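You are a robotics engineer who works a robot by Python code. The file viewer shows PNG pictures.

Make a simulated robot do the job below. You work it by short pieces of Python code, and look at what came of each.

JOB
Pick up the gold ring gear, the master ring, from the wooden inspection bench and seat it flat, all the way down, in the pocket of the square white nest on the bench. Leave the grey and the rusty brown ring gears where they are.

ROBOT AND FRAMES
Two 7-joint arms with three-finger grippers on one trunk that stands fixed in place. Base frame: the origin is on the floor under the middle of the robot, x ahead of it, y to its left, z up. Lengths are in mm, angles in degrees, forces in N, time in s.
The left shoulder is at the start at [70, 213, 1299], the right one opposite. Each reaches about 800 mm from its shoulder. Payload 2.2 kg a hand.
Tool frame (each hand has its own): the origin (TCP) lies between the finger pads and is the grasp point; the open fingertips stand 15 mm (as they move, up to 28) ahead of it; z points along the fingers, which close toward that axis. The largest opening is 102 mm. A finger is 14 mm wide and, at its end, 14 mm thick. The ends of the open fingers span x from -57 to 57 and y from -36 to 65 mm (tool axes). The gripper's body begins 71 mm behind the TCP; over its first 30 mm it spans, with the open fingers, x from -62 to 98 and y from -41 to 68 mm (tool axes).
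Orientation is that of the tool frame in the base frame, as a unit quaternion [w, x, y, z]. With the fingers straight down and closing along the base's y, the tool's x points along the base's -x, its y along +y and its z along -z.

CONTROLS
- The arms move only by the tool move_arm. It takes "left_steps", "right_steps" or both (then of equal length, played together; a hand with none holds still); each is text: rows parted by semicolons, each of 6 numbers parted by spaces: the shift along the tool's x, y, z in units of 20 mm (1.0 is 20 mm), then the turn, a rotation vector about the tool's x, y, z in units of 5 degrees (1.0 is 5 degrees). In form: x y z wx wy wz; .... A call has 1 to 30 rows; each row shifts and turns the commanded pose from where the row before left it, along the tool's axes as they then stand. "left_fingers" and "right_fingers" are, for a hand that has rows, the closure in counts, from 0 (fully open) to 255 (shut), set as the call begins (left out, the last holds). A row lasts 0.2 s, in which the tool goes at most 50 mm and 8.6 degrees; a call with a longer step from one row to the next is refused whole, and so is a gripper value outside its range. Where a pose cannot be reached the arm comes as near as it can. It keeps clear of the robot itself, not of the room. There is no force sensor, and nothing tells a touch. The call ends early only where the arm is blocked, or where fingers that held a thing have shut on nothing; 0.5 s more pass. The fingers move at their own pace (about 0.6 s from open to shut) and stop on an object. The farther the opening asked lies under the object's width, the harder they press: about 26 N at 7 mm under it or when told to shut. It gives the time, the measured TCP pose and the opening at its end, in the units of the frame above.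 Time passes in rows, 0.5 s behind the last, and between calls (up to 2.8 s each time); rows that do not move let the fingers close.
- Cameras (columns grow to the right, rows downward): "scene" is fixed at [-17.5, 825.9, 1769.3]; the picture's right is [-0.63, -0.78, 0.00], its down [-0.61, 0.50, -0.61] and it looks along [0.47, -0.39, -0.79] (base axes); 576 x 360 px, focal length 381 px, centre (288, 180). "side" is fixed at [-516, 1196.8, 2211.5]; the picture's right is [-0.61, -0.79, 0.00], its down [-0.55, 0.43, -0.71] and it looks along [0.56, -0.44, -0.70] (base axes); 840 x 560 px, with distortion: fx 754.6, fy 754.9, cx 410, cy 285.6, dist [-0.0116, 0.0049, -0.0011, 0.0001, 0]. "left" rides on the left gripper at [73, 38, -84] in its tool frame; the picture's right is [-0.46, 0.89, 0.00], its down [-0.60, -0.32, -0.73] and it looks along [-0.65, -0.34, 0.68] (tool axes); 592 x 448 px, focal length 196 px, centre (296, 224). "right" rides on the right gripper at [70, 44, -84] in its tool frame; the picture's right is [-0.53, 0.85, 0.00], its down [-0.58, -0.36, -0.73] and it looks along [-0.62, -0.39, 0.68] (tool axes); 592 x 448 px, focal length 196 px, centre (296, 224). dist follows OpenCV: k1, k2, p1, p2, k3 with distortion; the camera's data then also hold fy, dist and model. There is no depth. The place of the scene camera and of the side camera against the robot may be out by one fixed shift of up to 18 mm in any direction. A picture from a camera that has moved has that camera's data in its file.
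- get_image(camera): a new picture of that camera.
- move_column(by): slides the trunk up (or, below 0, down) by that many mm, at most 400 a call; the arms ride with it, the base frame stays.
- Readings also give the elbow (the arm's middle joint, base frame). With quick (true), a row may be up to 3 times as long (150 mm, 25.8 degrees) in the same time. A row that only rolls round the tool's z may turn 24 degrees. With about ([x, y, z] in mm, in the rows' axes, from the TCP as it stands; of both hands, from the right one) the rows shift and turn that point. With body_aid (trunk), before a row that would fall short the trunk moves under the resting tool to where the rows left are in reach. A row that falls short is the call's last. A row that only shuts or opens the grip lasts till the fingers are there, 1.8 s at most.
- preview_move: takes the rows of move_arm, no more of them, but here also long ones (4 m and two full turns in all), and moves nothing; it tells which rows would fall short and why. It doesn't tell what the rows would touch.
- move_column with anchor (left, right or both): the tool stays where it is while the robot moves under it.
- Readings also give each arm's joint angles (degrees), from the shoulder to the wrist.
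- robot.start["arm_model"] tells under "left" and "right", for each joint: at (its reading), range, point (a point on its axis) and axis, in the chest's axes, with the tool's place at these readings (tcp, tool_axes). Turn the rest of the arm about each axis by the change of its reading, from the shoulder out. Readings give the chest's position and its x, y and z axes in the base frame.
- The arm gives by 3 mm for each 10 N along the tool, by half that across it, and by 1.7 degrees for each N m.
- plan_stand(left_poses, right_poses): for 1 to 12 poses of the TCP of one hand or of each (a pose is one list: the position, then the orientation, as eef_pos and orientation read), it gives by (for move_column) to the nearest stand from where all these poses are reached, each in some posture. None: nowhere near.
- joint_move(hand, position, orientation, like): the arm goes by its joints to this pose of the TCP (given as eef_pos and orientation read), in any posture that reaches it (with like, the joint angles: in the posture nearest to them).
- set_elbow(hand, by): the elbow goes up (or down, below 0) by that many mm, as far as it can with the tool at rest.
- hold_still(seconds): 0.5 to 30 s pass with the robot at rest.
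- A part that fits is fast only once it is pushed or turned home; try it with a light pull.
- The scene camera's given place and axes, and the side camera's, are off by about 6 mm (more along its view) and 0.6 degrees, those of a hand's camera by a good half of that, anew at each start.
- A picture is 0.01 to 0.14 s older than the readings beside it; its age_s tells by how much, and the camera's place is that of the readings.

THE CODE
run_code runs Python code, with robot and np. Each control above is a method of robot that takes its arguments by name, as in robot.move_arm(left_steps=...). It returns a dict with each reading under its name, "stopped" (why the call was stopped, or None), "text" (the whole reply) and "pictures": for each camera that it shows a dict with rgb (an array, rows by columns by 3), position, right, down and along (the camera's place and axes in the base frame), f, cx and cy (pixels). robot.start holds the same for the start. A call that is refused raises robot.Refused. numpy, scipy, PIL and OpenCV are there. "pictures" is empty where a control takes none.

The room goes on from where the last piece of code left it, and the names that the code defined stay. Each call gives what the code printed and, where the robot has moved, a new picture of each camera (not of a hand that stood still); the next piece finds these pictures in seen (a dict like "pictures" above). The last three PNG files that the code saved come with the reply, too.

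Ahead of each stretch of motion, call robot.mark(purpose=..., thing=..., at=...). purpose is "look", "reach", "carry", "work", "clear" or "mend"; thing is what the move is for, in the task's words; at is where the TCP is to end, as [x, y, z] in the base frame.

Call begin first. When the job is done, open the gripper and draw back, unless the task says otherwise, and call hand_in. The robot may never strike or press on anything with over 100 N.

Request:
begin()

```text
The code runs in /workdir/runs/start0.
clock: 0.0
left_eef_pos: [338.4, 428.5, 1165.1]
left_orientation: [0.0, 0.0, 1.0, 0.0]
left_width: 100.0
left_joint angles: [25.3, 102.4, -17.6, 116.9, 103.7, -92.1, 22.6]
left_elbow: [71.1, 508.4, 1362.1]
right_eef_pos: [477.9, 9.0, 1225.9]
right_orientation: [0.0, 0.0, 1.0, -0.001]
right_width: 99.5
right_joint angles: [104.7, 10.1, -83.5, 78.9, -77.3, 101.4, -109.1]
right_elbow: [359.0, -237.5, 1376.9]
trunk travel left (down, up): [-836.0, 104.0]
chest position: [-0.3, 0.5, 1299.4]
chest axes: [[1.0, 0.0, 0.0], [0.0, 1.0, 0.0], [0.0, 0.0, 1.0]]
at 0 s; pictures: scene, right, left, side
```

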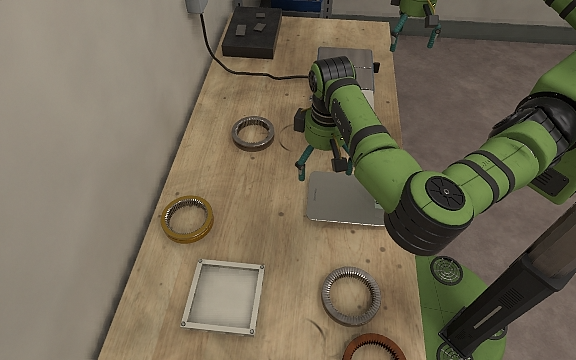

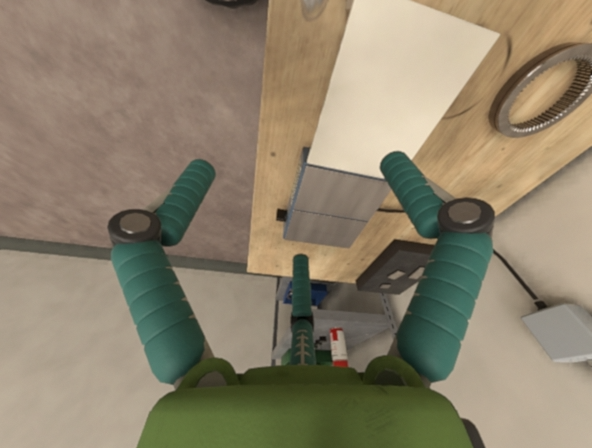

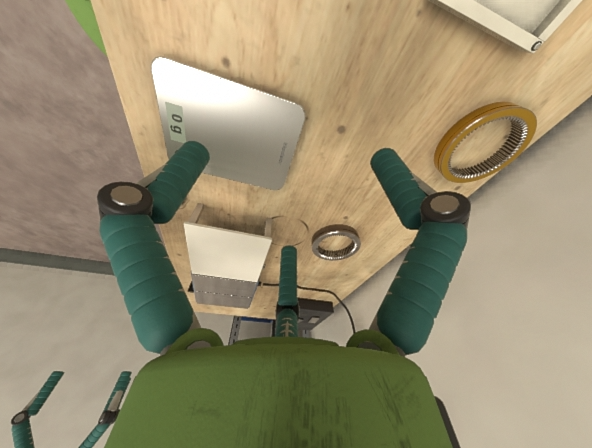

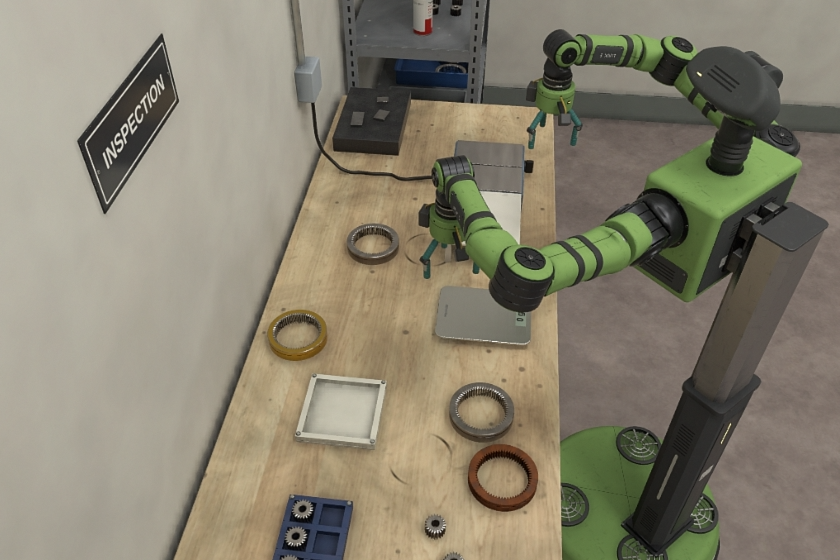

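```python
from PIL import Image
import cv2
S=robot.start
print(S.keys())
for k,v in S.items():
    if k not in('pictures',): print(k,v)
P=S['pictures']
for c,p in P.items():
    print(c,{k:v for k,v in p.items() if k!='rgb'})
def crop(p,box,s,name):
    im=Image.fromarray(p['rgb']).crop(box); im=im.resize((im.width*s,im.height*s),Image.BICUBIC); im.save(name)
crop(P['side'],(250,290,410,460),6,'a.png')
crop(P['scene'],(150,180,290,350),6,'b.png')
crop(P['left'],(410,0,592,200),5,'c.png')
```

```text
dict_keys(['stopped', 'text', 'clock', 'left_eef_pos', 'left_orientation', 'left_width', 'left_joint angles', 'left_elbow', 'right_eef_pos', 'right_orientation', 'right_width', 'right_joint angles', 'right_elbow', 'trunk travel left (down, up)', 'chest position', 'chest axes', 'pictures', 'arm_model'])
stopped None
text clock: 0.0
left_eef_pos: [338.4, 428.5, 1165.1]
left_orientation: [0.0, 0.0, 1.0, 0.0]
left_width: 100.0
left_joint angles: [25.3, 102.4, -17.6, 116.9, 103.7, -92.1, 22.6]
left_elbow: [71.1, 508.4, 1362.1]
right_eef_pos: [477.9, 9.0, 1225.9]
right_orientation: [0.0, 0.0, 1.0, -0.001]
right_width: 99.5
right_joint angles: [104.7, 10.1, -83.5, 78.9, -77.3, 101.4, -109.1]
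right_elbow: [359.0, -237.5, 1376.9]
trunk travel left (down, up): [-836.0, 104.0]
chest position: [-0.3, 0.5, 1299.4]
chest axes: [[1.0, 0.0, 0.0], [0.0, 1.0, 0.0], [0.0, 0.0, 1.0]]
clock 0.0
left_eef_pos [338.4, 428.5, 1165.1]
left_orientation [0.0, 0.0, 1.0, 0.0]
left_width 100.0
left_joint angles [25.3, 102.4, -17.6, 116.9, 103.7, -92.1, 22.6]
left_elbow [71.1, 508.4, 1362.1]
right_eef_pos [477.9, 9.0, 1225.9]
right_orientation [0.0, 0.0, 1.0, -0.001]
right_width 99.5
right_joint angles [104.7, 10.1, -83.5, 78.9, -77.3, 101.4, -109.1]
right_elbow [359.0, -237.5, 1376.9]
trunk travel left (down, up) [-836.0, 104.0]
chest position [-0.3, 0.5, 1299.4]
chest axes [[1.0, 0.0, 0.0], [0.0, 1.0, 0.0], [0.0, 0.0, 1.0]]
arm_model {'left': {'at': [25.27, 102.43, -17.63, 116.94, 103.69, -92.07, 22.62], 'range': [[-66.0, 170.0], [-23.0, 147.0], [-147.0, 147.0], [2.0, 144.0], [-164.0, 164.0], [-115.0, 115.0], [-172.0, 172.0]], 'point': [[70.0, 146.2, 0.0], [70.0, 213.3, 0.0], [61.7, 301.6, 17.6], [70.7, 509.7, 62.7], [163.4, 501.3, 72.7], [338.0, 428.6, 79.5], [338.0, 428.6, 24.5]], 'axis': [[0.0, -1.0, 0.0], [0.9043, 0.0, 0.4269], [0.0919, -0.9766, -0.1947], [0.1234, 0.2051, -0.9709], [-0.9225, 0.3843, -0.036], [-0.3845, -0.9231, -0.0001], [0.0, -0.0001, 1.0]], 'slides': [False, False, False, False, False, False, False], 'tcp': [338.0, 428.6, -134.0], 'tool_axes': [[-1.0, 0.0, 0.0], [0.0, 1.0, 0.0001], [0.0, 0.0001, -1.0]]}, 'right': {'at': [104.68, 10.1, -83.52, 78.9, -77.31, 101.45, -109.1], 'range': [[-66.0, 170.0], [-23.0, 147.0], [-147.0, 147.0], [2.0, 144.0], [-164.0, 164.0], [-115.0, 115.0], [-172.0, 172.0]], 'point': [[70.0, -146.2, 0.0], [70.0, -213.3, 0.0], [156.2, -229.1, 22.6], [361.3, -238.1, 79.7], [415.9, -165.9, 103.5], [476.6, 9.4, 141.1], [476.6, 9.4, 86.1]], 'axis':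 [[0.0, -1.0, 0.0], [0.2534, 0.0, -0.9674], [0.9524, -0.1754, 0.2495], [-0.271, -0.1112, 0.9561], [0.3207, 0.9261, 0.1986], [-0.9449, 0.3273, -0.0001], [0.0001, 0.0001, -1.0]], 'slides': [False, False, False, False, False, False, False], 'tcp': [476.7, 9.4, -72.4], 'tool_axes': [[-1.0, 0.0001, -0.0001], [0.0001, 1.0, 0.0001], [0.0001, 0.0001, -1.0]]}}
scene {'position': array([ -17.5,  825.9, 1769.3]), 'right': array([-0.6305, -0.7762,  0.    ]), 'down': array([-0.6143,  0.499 , -0.6113]), 'along': array([ 0.4745, -0.3854, -0.7914]), 'f': 380.8, 'cx': 288.0, 'cy': 180.0, 'age_s': 0.094}
right {'position': array([ 407. ,   53.7, 1311.1]), 'right': array([ 5.342e-01,  8.454e-01, -2.000e-04]), 'down': array([ 0.5768, -0.3643,  0.7311]), 'along': array([ 0.618 , -0.3906, -0.6823]), 'f': 195.9, 'cx': 296.0, 'cy': 224.0, 'age_s': 0.028}
left {'position': array([ 264.1,  466.7, 1249.6]), 'right': array([ 4.648e-01,  8.854e-01, -1.000e-04]), 'down': array([ 0.6037, -0.3168,  0.7315]), 'along': array([ 0.6476, -0.34  , -0.6818]), 'f': 195.9, 'cx': 296.0, 'cy': 224.0, 'age_s': 0.024}
side {'position': array([-516. , 1196.8, 2211.5]), 'right': array([-0.6133, -0.7899,  0.    ]), 'down': array([-0.5541,  0.4302, -0.7127]), 'along': array([ 0.5629, -0.4371, -0.7015]), 'f': 754.6, 'cx': 410.0, 'cy': 285.6, 'fy': 754.9, 'dist': array([-0.0116,  0.0049, -0.0011,  0.0001,  0.    ]), 'model': 'radial', 'age_s': 0.063}
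at 0 s; pictures: a.png, b.png, c.png
```

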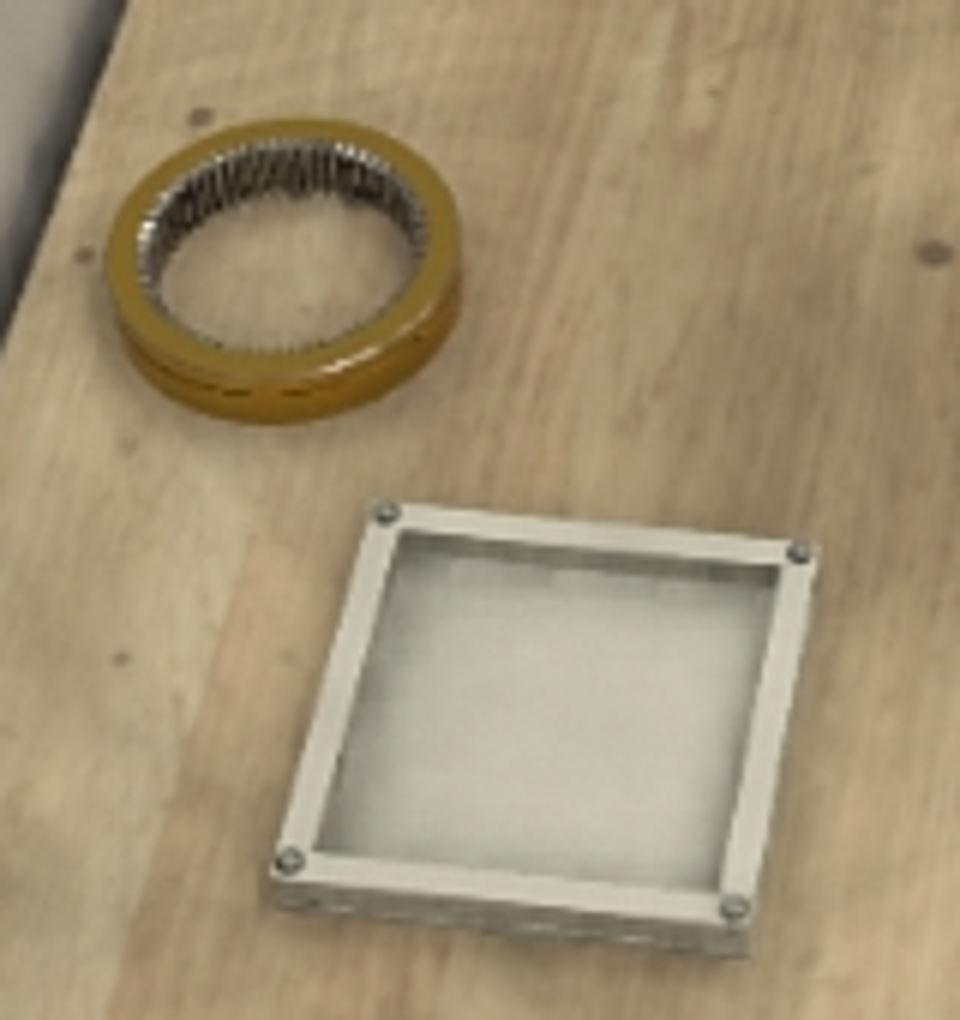

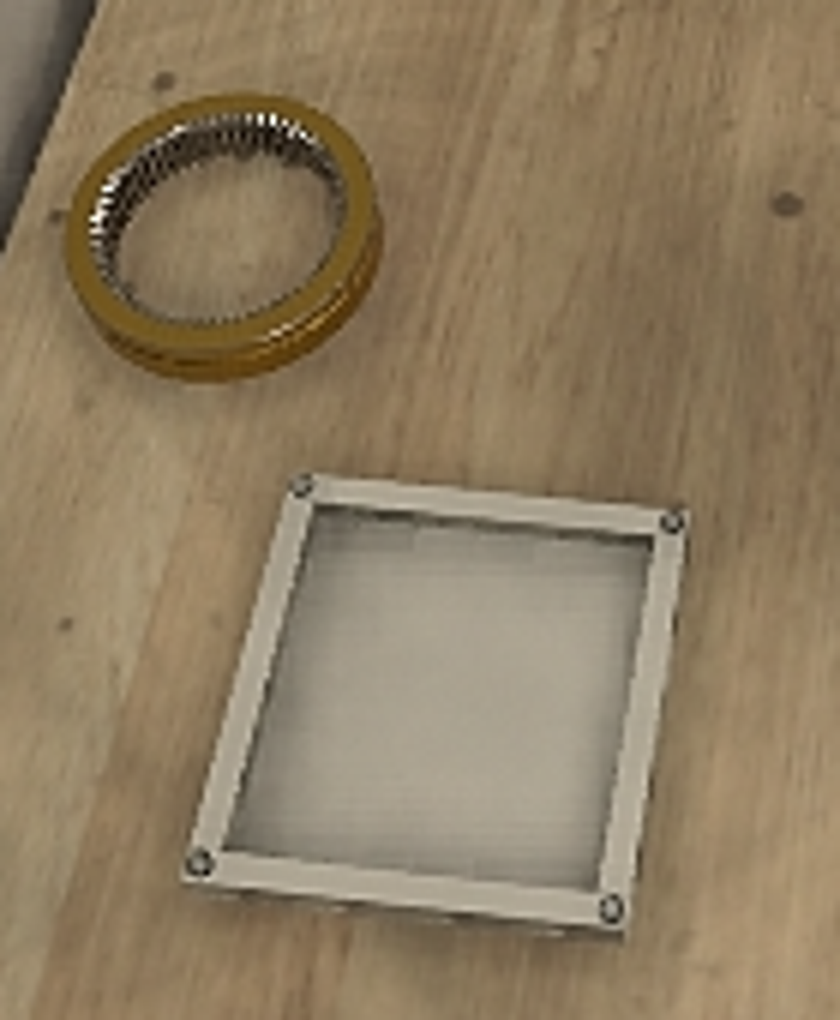

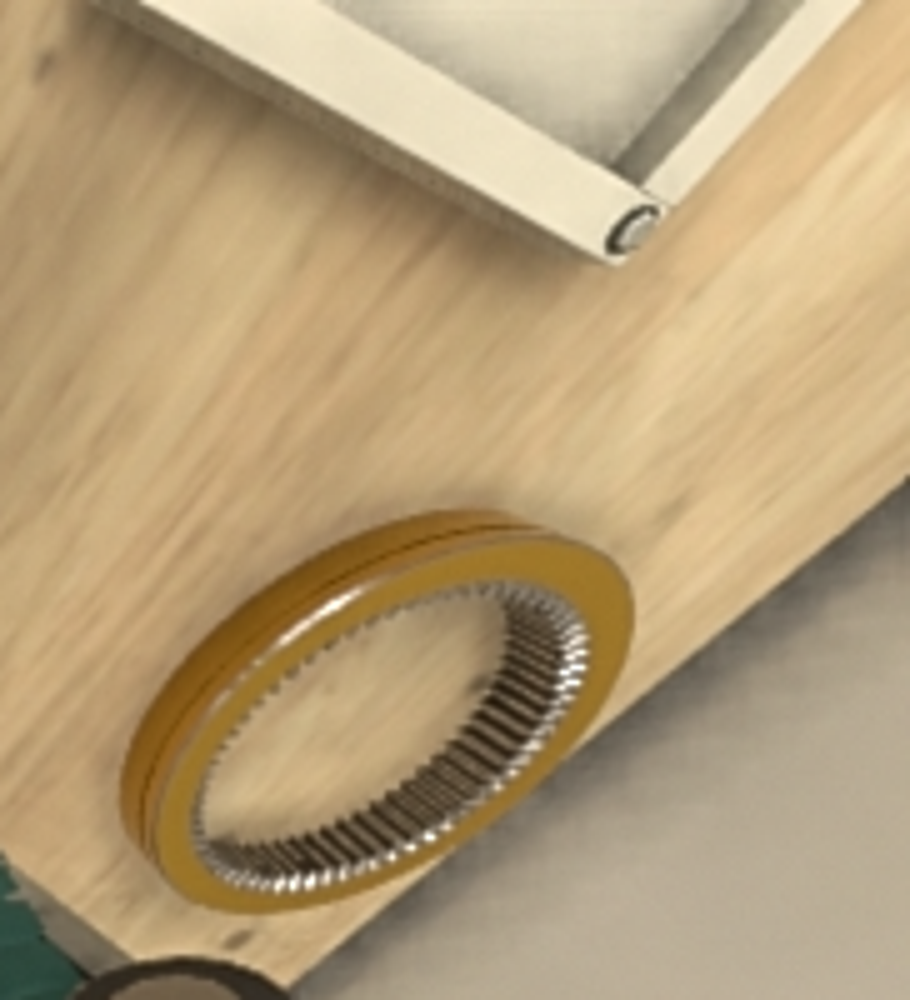

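```python
def ray(p,uv):
    u,v=uv
    x=(u-p['cx'])/p['f']; y=(v-p['cy'])/p.get('fy',p['f'])
    if 'dist' in p:
        K=np.array([[p['f'],0,p['cx']],[0,p['fy'],p['cy']],[0,0,1]])
        x,y=cv2.undistortPoints(np.array([[[u,v]]],float),K,np.array(p['dist']))[0,0]
    d=np.array(p['along'])+x*np.array(p['right'])+y*np.array(p['down'])
    return np.array(p['position'],float),d/np.linalg.norm(d)
def proj(p,X):
    X=np.atleast_2d(X)-np.array(p['position'])
    x=X@np.array(p['right']);y=X@np.array(p['down']);z=X@np.array(p['along'])
    x=x/z;y=y/z
    if 'dist' in p:
        k1,k2,p1,p2,k3=p['dist'];r2=x*x+y*y;rad=1+k1*r2+k2*r2*r2
        x,y=x*rad+2*p1*x*y+p2*(r2+2*x*x), y*rad+p1*(r2+2*y*y)+2*p2*x*y
    return np.stack([p['cx']+p['f']*x,p['cy']+p.get('fy',p['f'])*y],1)
def tri(obs):
    A=np.zeros((3,3));b=np.zeros(3);R=[]
    for p,uv in obs:
        o,d=ray(p,uv);M=np.eye(3)-np.outer(d,d);A+=M;b+=M@o;R.append((o,M))
    X=np.linalg.solve(A,b)
    return X,[round(float(np.linalg.norm(M@(X-o))),1) for o,M in R]
def onz(p,uv,z):
    o,d=ray(p,uv);return o+d*(z-o[2])/d[2]
sd=lambda u,v:(250+u/6,290+v/6)
sc=lambda u,v:(150+u/6,180+v/6)
lf=lambda u,v:(410+u/5,v/5)
np.set_printoptions(precision=1,suppress=True)
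print('screw',tri([(P['side'],sd(386,513)),(P['scene'],sc(301,485)),(P['left'],lf(635,230))]))
print('knot1',tri([(P['side'],sd(934,253)),(P['scene'],sc(787,205)),(P['left'],(341.5,129.5))]))
print('knot2',tri([(P['side'],sd(201,117)),(P['scene'],sc(164,81)),(P['left'],lf(237,938))]))
for a,b in [((386,513),(301,485)),((799,552),(672,522)),((735,907),(611,908)),((290,860),(199,862))]:
    print(tri([(P['side'],sd(*a)),(P['scene'],sc(*b))]))
for c,s in(('left',2),('right',2),('side',2)):
    crop(P[c],(0,0,P[c]['rgb'].shape[1],P[c]['rgb'].shape[0]),s,c+'.png')
```

```text
screw (array([434.5, 728.4, 912.1]), [3.6, 5.2, 2.3])
knot1 (array([434.3, 475.4, 877.7]), [4.5, 6.5, 3.7])
knot2 (array([672.4, 667.2, 885.7]), [3.6, 4.4, 1.1])
(array([426.9, 731.9, 926.3]), [3.9, 3.9])
(array([322.4, 624.4, 923.2]), [4.2, 4.2])
(array([218.1, 729. , 917.5]), [4.9, 4.9])
(array([324.6, 837.1, 920.5]), [4.2, 4.2])
at 0 s; pictures: left.png, right.png, side.png
```

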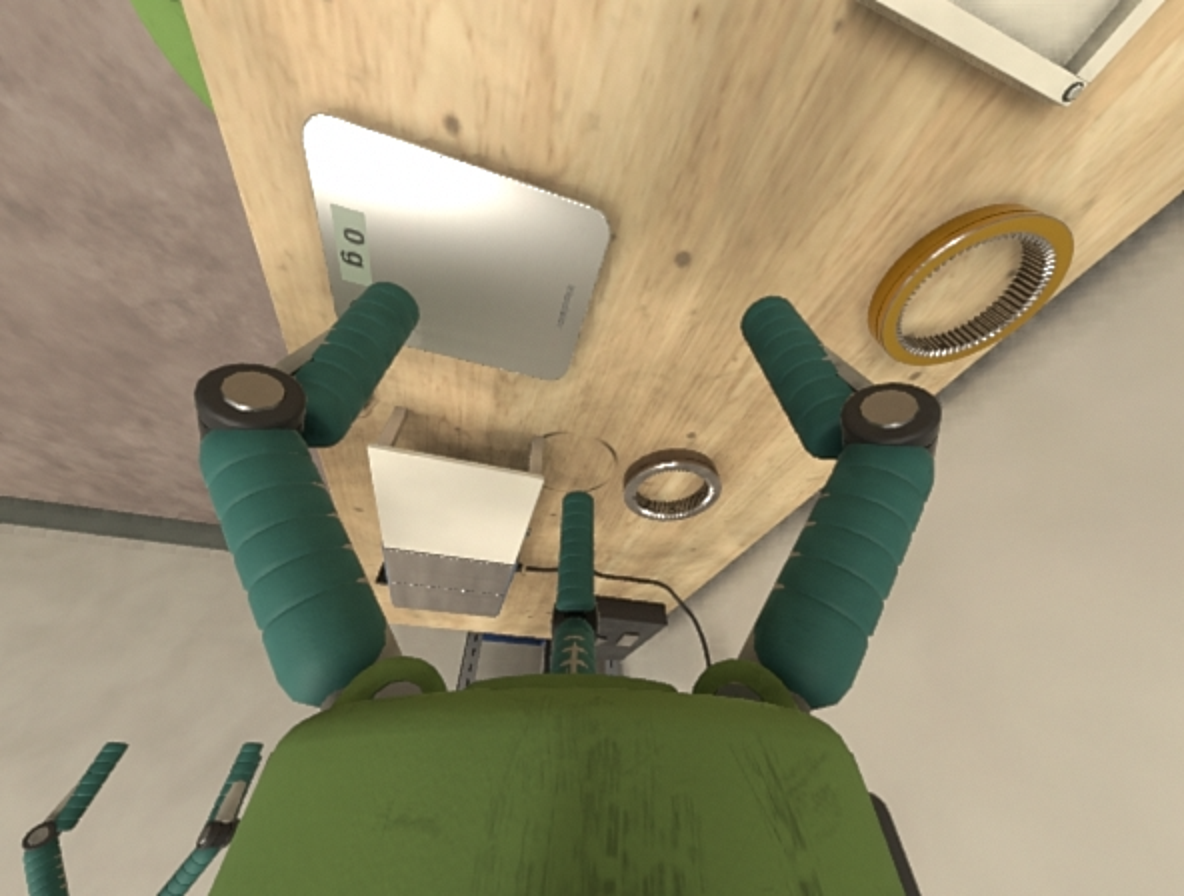

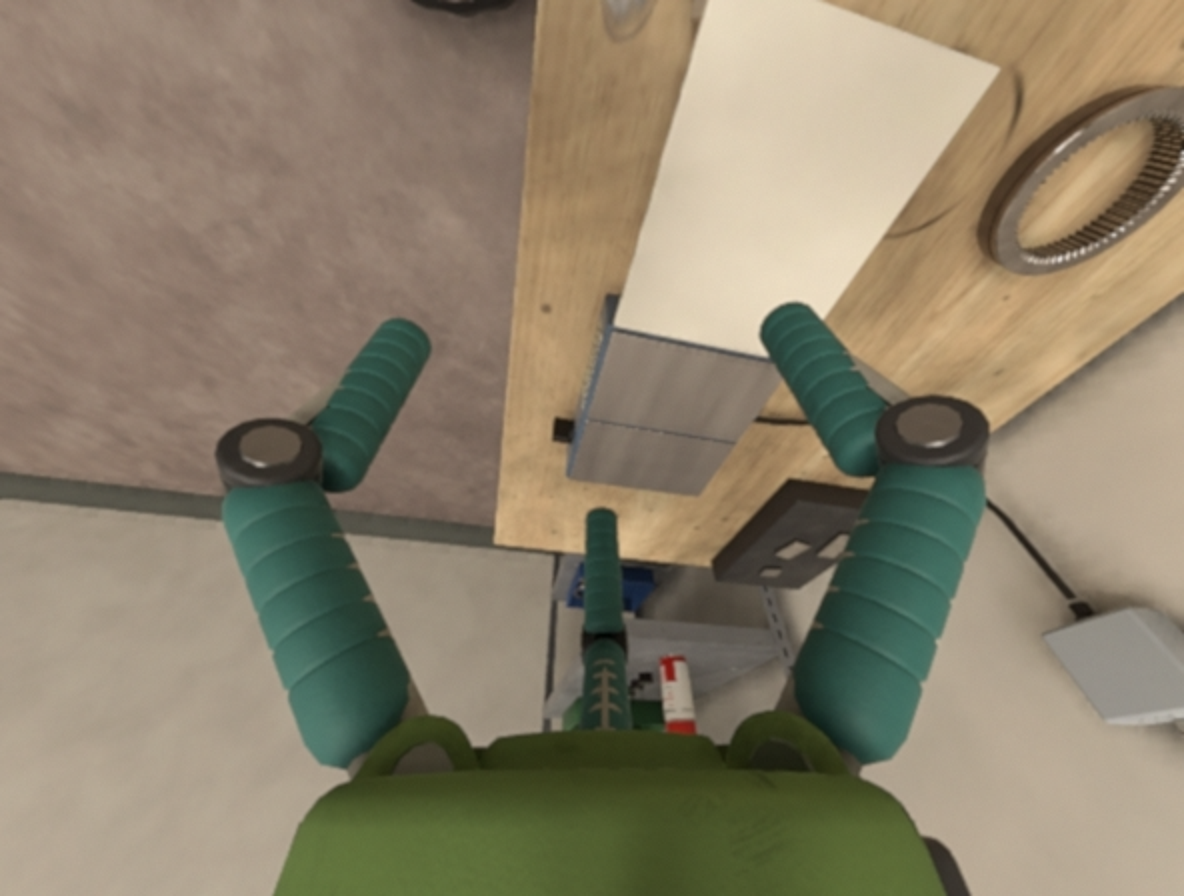

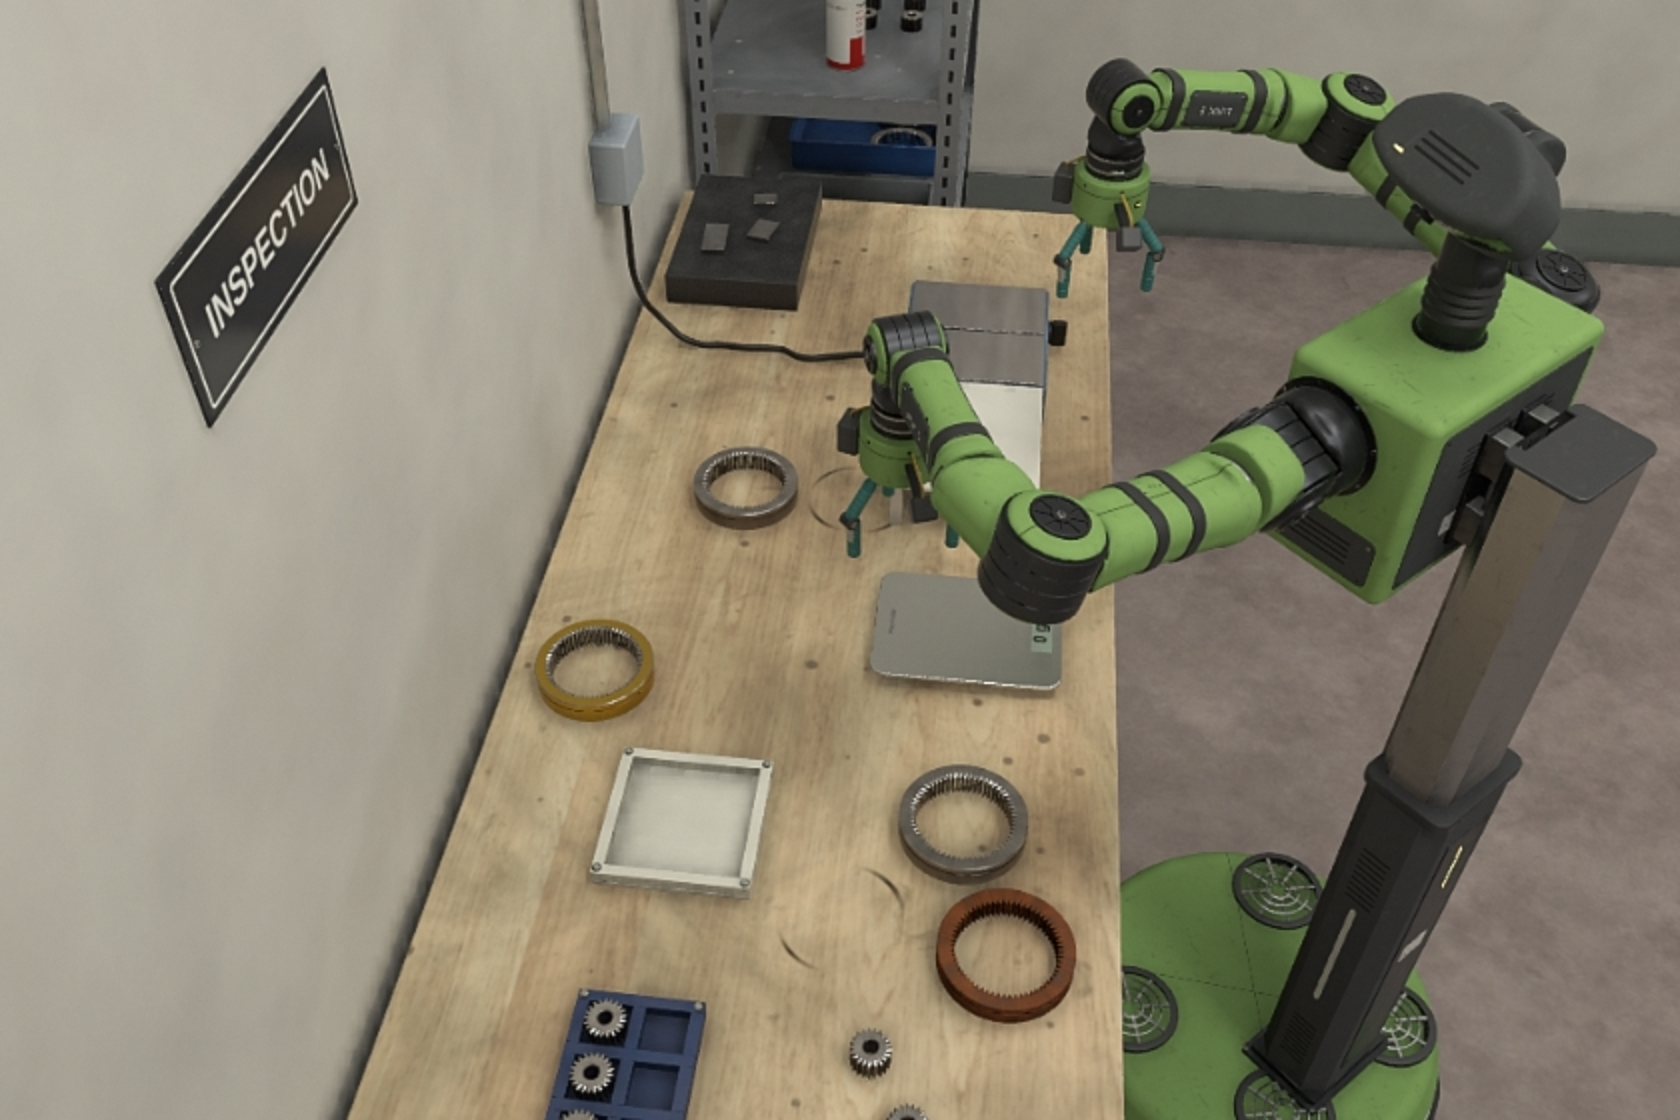

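```python
for z in (900,910,920):
    for c,f,pts in (('side',sd,[(104,275),(300,118),(459,235),(260,383),(160,165),(420,160),(150,350),(400,335)]),('scene',sc,[(66,250),(245,92),(376,200),(195,350),(120,135),(335,122),(100,320),(320,305)]),('left',lf,[(634,620),(540,533),(400,575),(250,670),(160,820),(250,912),(450,855),(580,740)])):
        X=np.array([onz(P[c],f(*q),z) for q in pts])[:,:2]
        A=np.c_[2*X,np.ones(len(X))];s=np.linalg.lstsq(A,(X**2).sum(1),rcond=None)[0]
        r=np.sqrt(s[2]+s[0]**2+s[1]**2);print(z,c,s[:2],round(r,1),np.linalg.norm(X-s[:2],axis=1)-r)
crop(P['scene'],(150,0,450,360),4,'a.png')
crop(P['side'],(260,80,600,420),4,'b.png')
```

```text
900 side [578.8 681.4] 68.7 [-0.2  0.6  0.5  0.6 -0.5 -0.3  0.2 -0.9]
900 scene [580.4 690.9] 68.4 [-0.4 -0.3  0.8 -0.5  0.6 -0.6  0.4 -0. ]
900 left [582.7 699.1] 72.0 [-1.   1.3 -1.2  1.  -0.2 -1.   1.8 -0.8]
910 side [570.4 685.4] 68.1 [-0.2  0.6  0.5  0.6 -0.5 -0.3  0.2 -0.9]
910 scene [573.6 692.5] 67.6 [-0.4 -0.3  0.8 -0.5  0.6 -0.6  0.4 -0. ]
910 left [573.6 692.5] 70.0 [-0.9  1.2 -1.2  1.  -0.2 -1.   1.8 -0.7]
920 side [562.1 689.3] 67.6 [-0.2  0.6  0.5  0.6 -0.5 -0.3  0.2 -0.9]
920 scene [566.7 694. ] 66.8 [-0.4 -0.3  0.8 -0.5  0.6 -0.6  0.4 -0. ]
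920 left [564.5 685.8] 67.9 [-0.9  1.2 -1.1  0.9 -0.2 -1.   1.7 -0.7]
at 0 s; pictures: a.png, b.png
```

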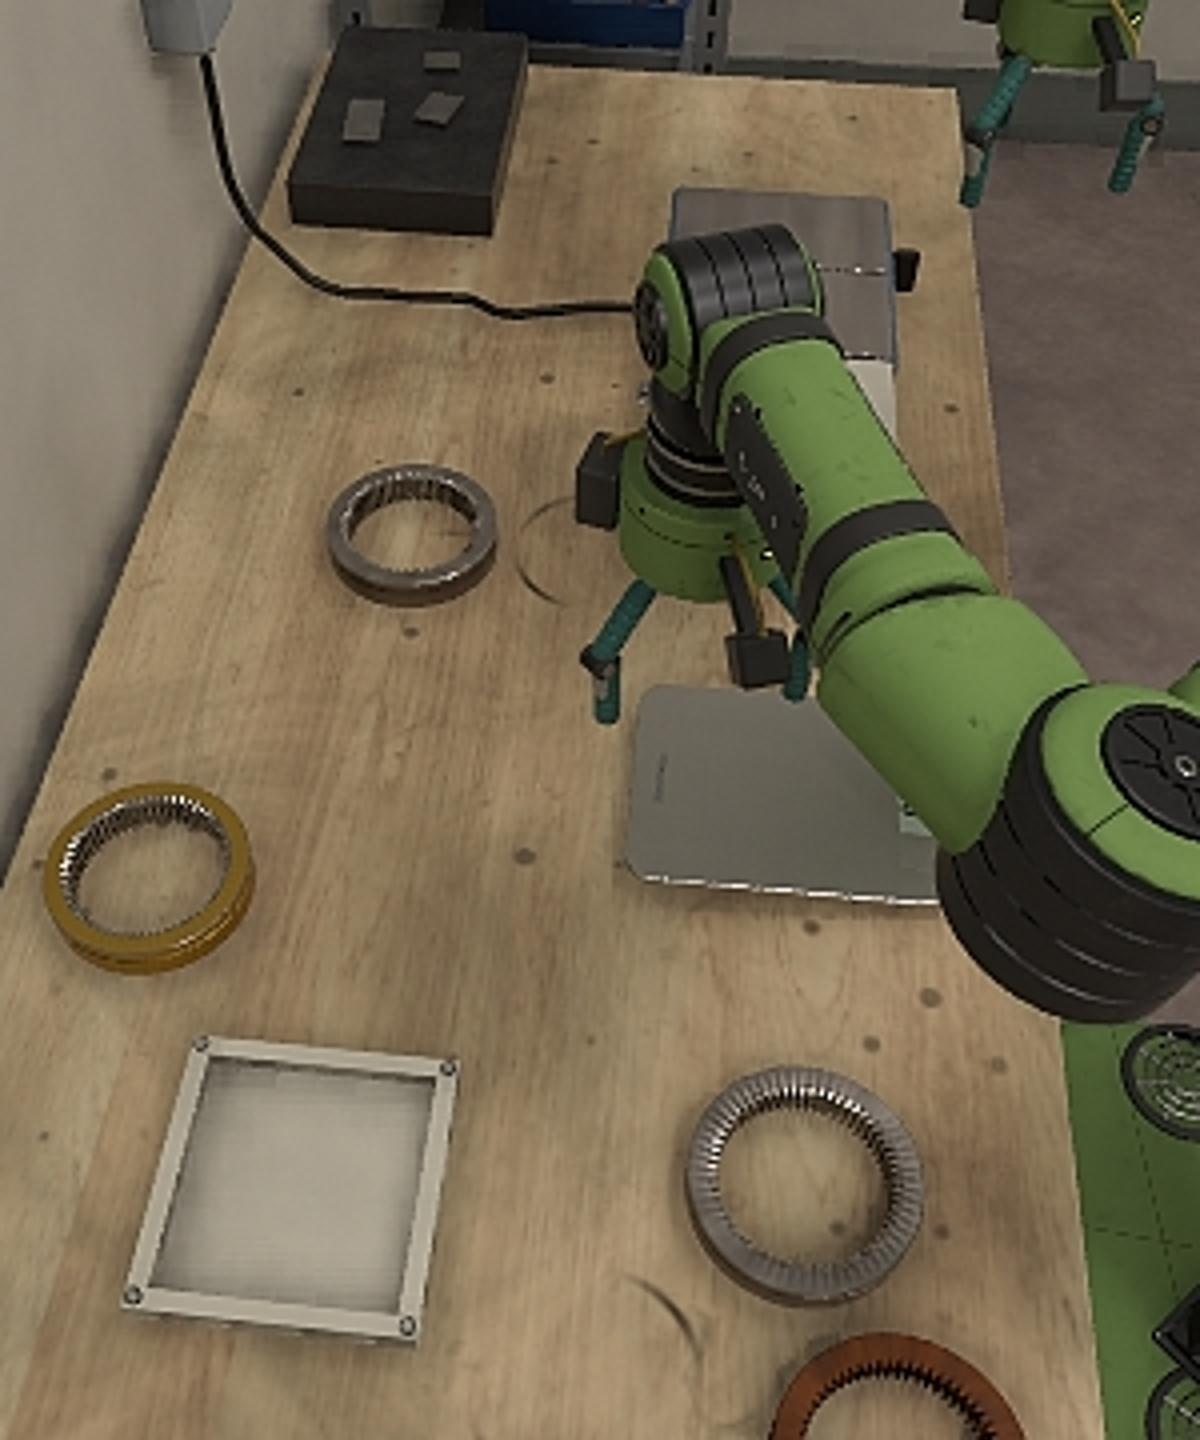

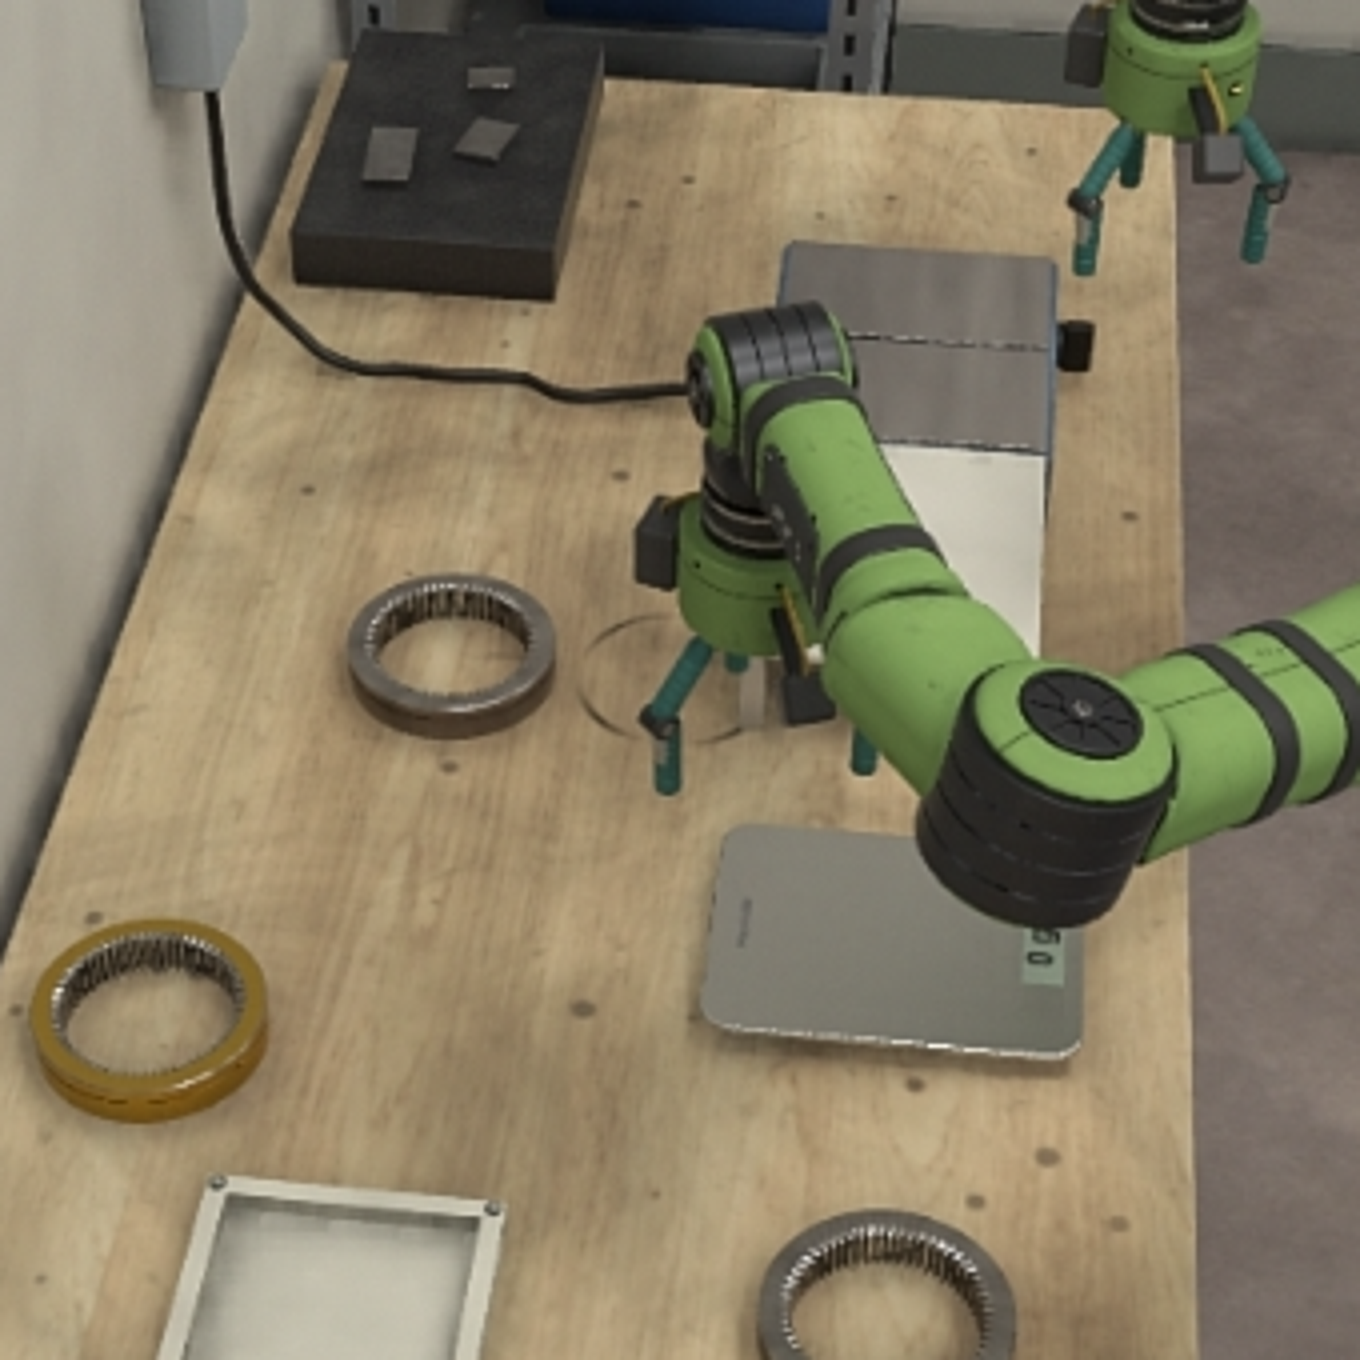

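```python
from scipy.optimize import least_squares
from scipy.spatial.transform import Rotation as Rot, Slerp
def q2R(q): return Rot.from_quat([q[1],q[2],q[3],q[0]]).as_matrix()
def R2q(R):
    q=Rot.from_matrix(R).as_quat(); return [float(q[3]),float(q[0]),float(q[1]),float(q[2])]
A4=lambda u,v:(150+u/4,v/4)
B4=lambda u,v:(260+u/4,80+v/4)
H=lambda u,v:(u/2,v/2)
pts={
 'k1':dict(t=1,scene=A4(524,856),side=B4(582,1008),left=H(682,259)),
 'k2':dict(t=1,scene=A4(109,774),side=B4(94,917),left=lf(237,938)),
 'k3':dict(t=1,scene=A4(811,927),side=B4(914,1084),left=H(452,124)),
 'k4':dict(t=1,scene=A4(410,632),side=B4(449,766),left=H(691,436)),
 'k5':dict(t=1,scene=A4(298,392),side=B4(307,490)),
 'k6':dict(t=1,scene=A4(951,408),side=B4(1129,516),left=H(358,509),right=H(546,309)),
 'k7':dict(t=1,scene=A4(547,378),side=B4(620,475)),
 'k8':dict(t=1,scene=A4(931,997),side=B4(1047,1156)),
 'k9':dict(t=1,scene=A4(871,1044),side=B4(975,1201)),
 'k10':dict(t=1,scene=A4(44,1136),side=B4(41,1279)),
 'k11':dict(t=1,scene=A4(590,1041),side=B4(655,1194),left=H(696,16)),
 'k12':dict(t=1,scene=A4(852,118),side=B4(1031,151)),
 'corner':dict(t=1,scene=A4(957,88),right=H(494,543)),
 's1':dict(t=2,side=sd(386,513),scene=sc(301,485),left=lf(635,230)),
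 's2':dict(t=2,side=sd(799,552),scene=sc(672,522)),
 's3':dict(t=2,side=sd(735,907),scene=sc(611,908)),
 's4':dict(t=2,side=sd(290,860),scene=sc(199,862)),
 'w1':dict(t=0,left=H(543,476),right=H(999,68)),
 'w2':dict(t=0,left=H(384,547),right=H(614,327),side=B4(1044,456),scene=A4(891,363)),
 'w3':dict(t=0,left=H(497,614),right=H(699,494),side=B4(792,241),scene=A4(678,187)),
}
def adj(p,d):
    R=Rot.from_rotvec(np.radians(d[3:6])).as_matrix()
    q=dict(p);q['position']=np.array(p['position'])+d[:3]
    for k in('right','down','along'): q[k]=R@np.array(p[k])
    return q
cams=['scene','side','left','right'];names=list(pts)
def tipw(h,ang,z=13,r=57.5):
    return np.array(S[h+'_eef_pos'])+q2R(S[h+'_orientation'])@np.array([r*np.cos(np.radians(ang)),r*np.sin(np.radians(ang)),z])
for c in cams:
    for h in('left','right'):
        print(c,h,[proj(P[c],tipw(h,a))[0] for a in(90,210,330)])
known=[('scene',tipw('left',90),A4(607,713)),('scene',tipw('left',330),A4(795,692)),('scene',tipw('right',90),A4(970,199)),('scene',tipw('right',330),A4(1119,184)),
('side',tipw('left',90),B4(667,785)),('side',tipw('left',330),B4(864,765)),('side',tipw('right',90),B4(1084,266)),('side',tipw('right',330),B4(1253,255))]
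X0=np.array([tri([(P[c],pts[n][c]) for c in cams if c in pts[n]])[0] for n in names])
def res(x):
    D=x[:24].reshape(4,6);sh=x[24:27];zt,zs=x[27:29];X=x[29:].reshape(-1,3)
    C={c:adj(P[c],D[i]+np.r_[sh*(i<2),0,0,0]) for i,c in enumerate(cams)}
    r=[]
    for i in range(4):
        r+=list(D[i,:3]/(4 if i<2 else 2))+list(D[i,3:]/(.4 if i<2 else .22))
    r+=list(sh/9)
    for n,Xn in zip(names,X):
        for c in cams:
            if c in pts[n]: r+=list((proj(C[c],Xn)[0]-pts[n][c])/.4)
        if pts[n]['t']: r.append((Xn[2]-(zt if pts[n]['t']==1 else zs))/.2)
    for c,Xk,uv in known: r+=list((proj(C[c],Xk)[0]-uv)/1.)
    return np.array(r)
s=least_squares(res,np.r_[np.zeros(27),885,910,X0.ravel()],loss='soft_l1')
np.set_printoptions(precision=2,suppress=True)
print(s.cost,s.x[:24].reshape(4,6),s.x[24:29]);print(dict(zip(names,s.x[29:].reshape(-1,3))));print(np.abs(s.fun).max())
cov=np.linalg.inv(s.jac.T@s.jac);print(np.sqrt(np.diag(cov))[24:35])
D=s.x[:24].reshape(4,6);C0={c:adj(P[c],D[i]+np.r_[s.x[24:27]*(i<2),0,0,0]) for i,c in enumerate(cams)}
for z in (905,910,915,920):
    for c,f,pp in (('side',sd,[(104,275),(300,118),(459,235),(260,383),(160,165),(420,160),(150,350),(400,335)]),('scene',sc,[(66,250),(245,92),(376,200),(195,350),(120,135),(335,122),(100,320),(320,305)]),('left',lf,[(634,620),(540,533),(400,575),(250,670),(160,820),(250,912),(450,855),(580,740)])):
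        X=np.array([onz(C0[c],f(*q),z) for q in pp])[:,:2]
        A=np.c_[2*X,np.ones(len(X))];ss=np.linalg.lstsq(A,(X**2).sum(1),rcond=None)[0]
        r=np.sqrt(ss[2]+ss[0]**2+ss[1]**2);print(z,c,ss[:2],round(r,1))
```

```text
scene left [array([307. , 174.7]), array([321.8, 141.9]), array([353.8, 168.8])]
scene right [array([397. ,  45.1]), array([404.2,  25.1]), array([434.2,  41.5])]
side left [array([428.4, 273.7]), array([445.4, 243.7]), array([476.5, 269.1])]
side right [array([531.8, 145.6]), array([543. , 123.8]), array([573.4, 142.3])]
left left [array([389.6, 164.9]), array([294.2, 252.7]), array([206.8, 158.2])]
left right [array([129.3, 373.7]), array([128.8, 379.4]), array([ 61.9, 373.5])]
right left [array([-330.9,  821.2]), array([-1149.1,  1518.8]), array([-153.9,  833.4])]
right right [array([386.1, 158.1]), array([298.7, 252.3]), array([204.4, 164.9])]
15.5936168807826 [[-3.8   0.84  2.9  -0.34  0.09  0.18]
 [ 3.02 -2.13 -1.4   0.17  0.02  0.07]
 [ 2.44  3.19 -0.45 -0.03 -0.25 -0.  ]
 [-1.85 -0.03 -5.    0.01  0.13  0.06]] [ -1.78  -6.66   6.35 896.89 920.73]
{'k1': array([426.43, 475.41, 896.89]), 'k2': array([665.58, 663.5 , 896.9 ]), 'k3': array([263.39, 361.66, 896.91]), 'k4': array([641.94, 416.81, 896.88]), 'k5': array([930.08, 331.77, 896.89]), 'k6': array([ 556.84, -102.31,  896.88]), 'k7': array([808.65, 148.6 , 896.89]), 'k8': array([178.99, 337.75, 896.89]), 'k9': array([180.26, 391.48, 896.89]), 'k10': array([450.7 , 825.54, 896.88]), 'k11': array([292.97, 527.63, 896.87]), 'k12': array([ 935.96, -369.04,  896.89]), 'corner': array([ 908.18, -502.52,  896.89]), 's1': array([431.69, 722.99, 920.74]), 's2': array([324.31, 614.84, 920.73]), 's3': array([216.41, 721.51, 920.73]), 's4': array([324.52, 829.98, 920.73]), 'w1': array([552.59, 257.55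, 968.55]), 'w2': array([578.57, -31.35, 969.37]), 'w3': array([875.89, -61.22, 967.82])}
2.498288999127426
[5.19 4.38 5.86 2.52 2.41 2.01 1.7  2.53 3.16 2.22 2.53]
905 side [578.68 678.57] 68.5
905 scene [576.81 681.11] 68.7
905 left [582.89 699.34] 71.3
910 side [574.52 680.52] 68.3
910 scene [573.38 681.91] 68.3
910 left [578.3  696.01] 70.3
915 side [570.35 682.46] 68.0
915 scene [569.94 682.7 ] 67.9
915 left [573.7  692.68] 69.3
920 side [566.18 684.4 ] 67.7
920 scene [566.51 683.5 ] 67.5
920 left [569.11 689.34] 68.2
at 0 s; pictures: none, as the robot has not moved
```

```python
for c,f,pp in (('side',sd,[(400,529),(782,567),(718,892),(314,851)]),('scene',sc,[(315,505),(654,537),(597,891),(225,850)]),('side',sd,[(373,501),(820,543),(749,925),(270,874)]),('scene',sc,[(291,472),(691,510),(625,931),(182,880)])):
    X=np.array([onz(C0[c],f(*q),919) for q in pp]);print(c,X.mean(0),np.linalg.norm(X-np.roll(X,1,0),axis=1))
print(onz(C0['left'],lf(640,186),919),onz(C0['left'],lf(620,266),919))
def circ(c,r,z,n=90):
    t=np.linspace(0,2*np.pi,n);return np.c_[c[0]+r*np.cos(t),c[1]+r*np.sin(t),np.full(n,z)]
def overlay(p,box,s,curves,name,rgb=None):
    im=Image.fromarray(p['rgb'] if rgb is None else rgb).crop(box); im=np.array(im.resize((im.width*s,im.height*s),Image.BICUBIC))
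    cols=[(255,0,0),(0,255,0),(0,0,255),(255,0,255),(0,255,255),(255,255,0)]
    for i,cv in enumerate(curves):
        uv=(proj(p,cv)-box[:2])*s
        for u,v in uv:
            if abs(u)<1e4 and abs(v)<1e4: cv2.circle(im,(int(u),int(v)),1,cols[i%6],-1)
    Image.fromarray(im).save(name)
rc=(563.7,685.5)
cv=[circ(rc,67.3,925),circ(rc,67.3,897),circ(rc,50,925),circ(rc,50,897)]
overlay(C0['left'],(425,90,545,195),8,cv,'a.png');overlay(C0['side'],(260,300,335,370),12,cv,'b.png')
u=np.array([rc[0]-70,rc[1]-213.3,0]);print(np.linalg.norm(u));u/=np.linalg.norm(u)
def toolR(u,tilt,sign):
    t=np.radians(tilt);z=np.array([0,0,-1.])*np.cos(t)+u*np.sin(t);y=sign*(u*np.cos(t)+np.array([0,0,1.])*np.sin(t));return np.c_[np.cross(y,z),y,z]
for tilt in (0,4,6,8,10,12,15):
    pos=np.r_[rc,912]-u*59
    r=robot.plan_stand(left_poses=[list(map(float,pos))+R2q(toolR(u,tilt,1))]);print(tilt,pos,r['text'])
```

```text
side [323.91 722.08 919.  ] [140.21 140.27 139.43 139.53]
scene [323.51 722.25 919.  ] [138.35 138.88 139.28 138.87]
side [324.29 721.99 919.  ] [162.67 164.78 163.59 164.77]
scene [323.86 722.08 919.  ] [163.84 165.33 165.31 164.04]
[422.89 722.87 919.  ] [439.92 723.37 919.  ]
683.1636187620064
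0 [521.06 644.72 912.  ] by: None
4 [521.06 644.72 912.  ] by: None
6 [521.06 644.72 912.  ] by: None
8 [521.06 644.72 912.  ] by: None
10 [521.06 644.72 912.  ] by: None
12 [521.06 644.72 912.  ] by: None
15 [521.06 644.72 912.  ] by: None
at 0 s; pictures: scene, side, a.png, b.png
```

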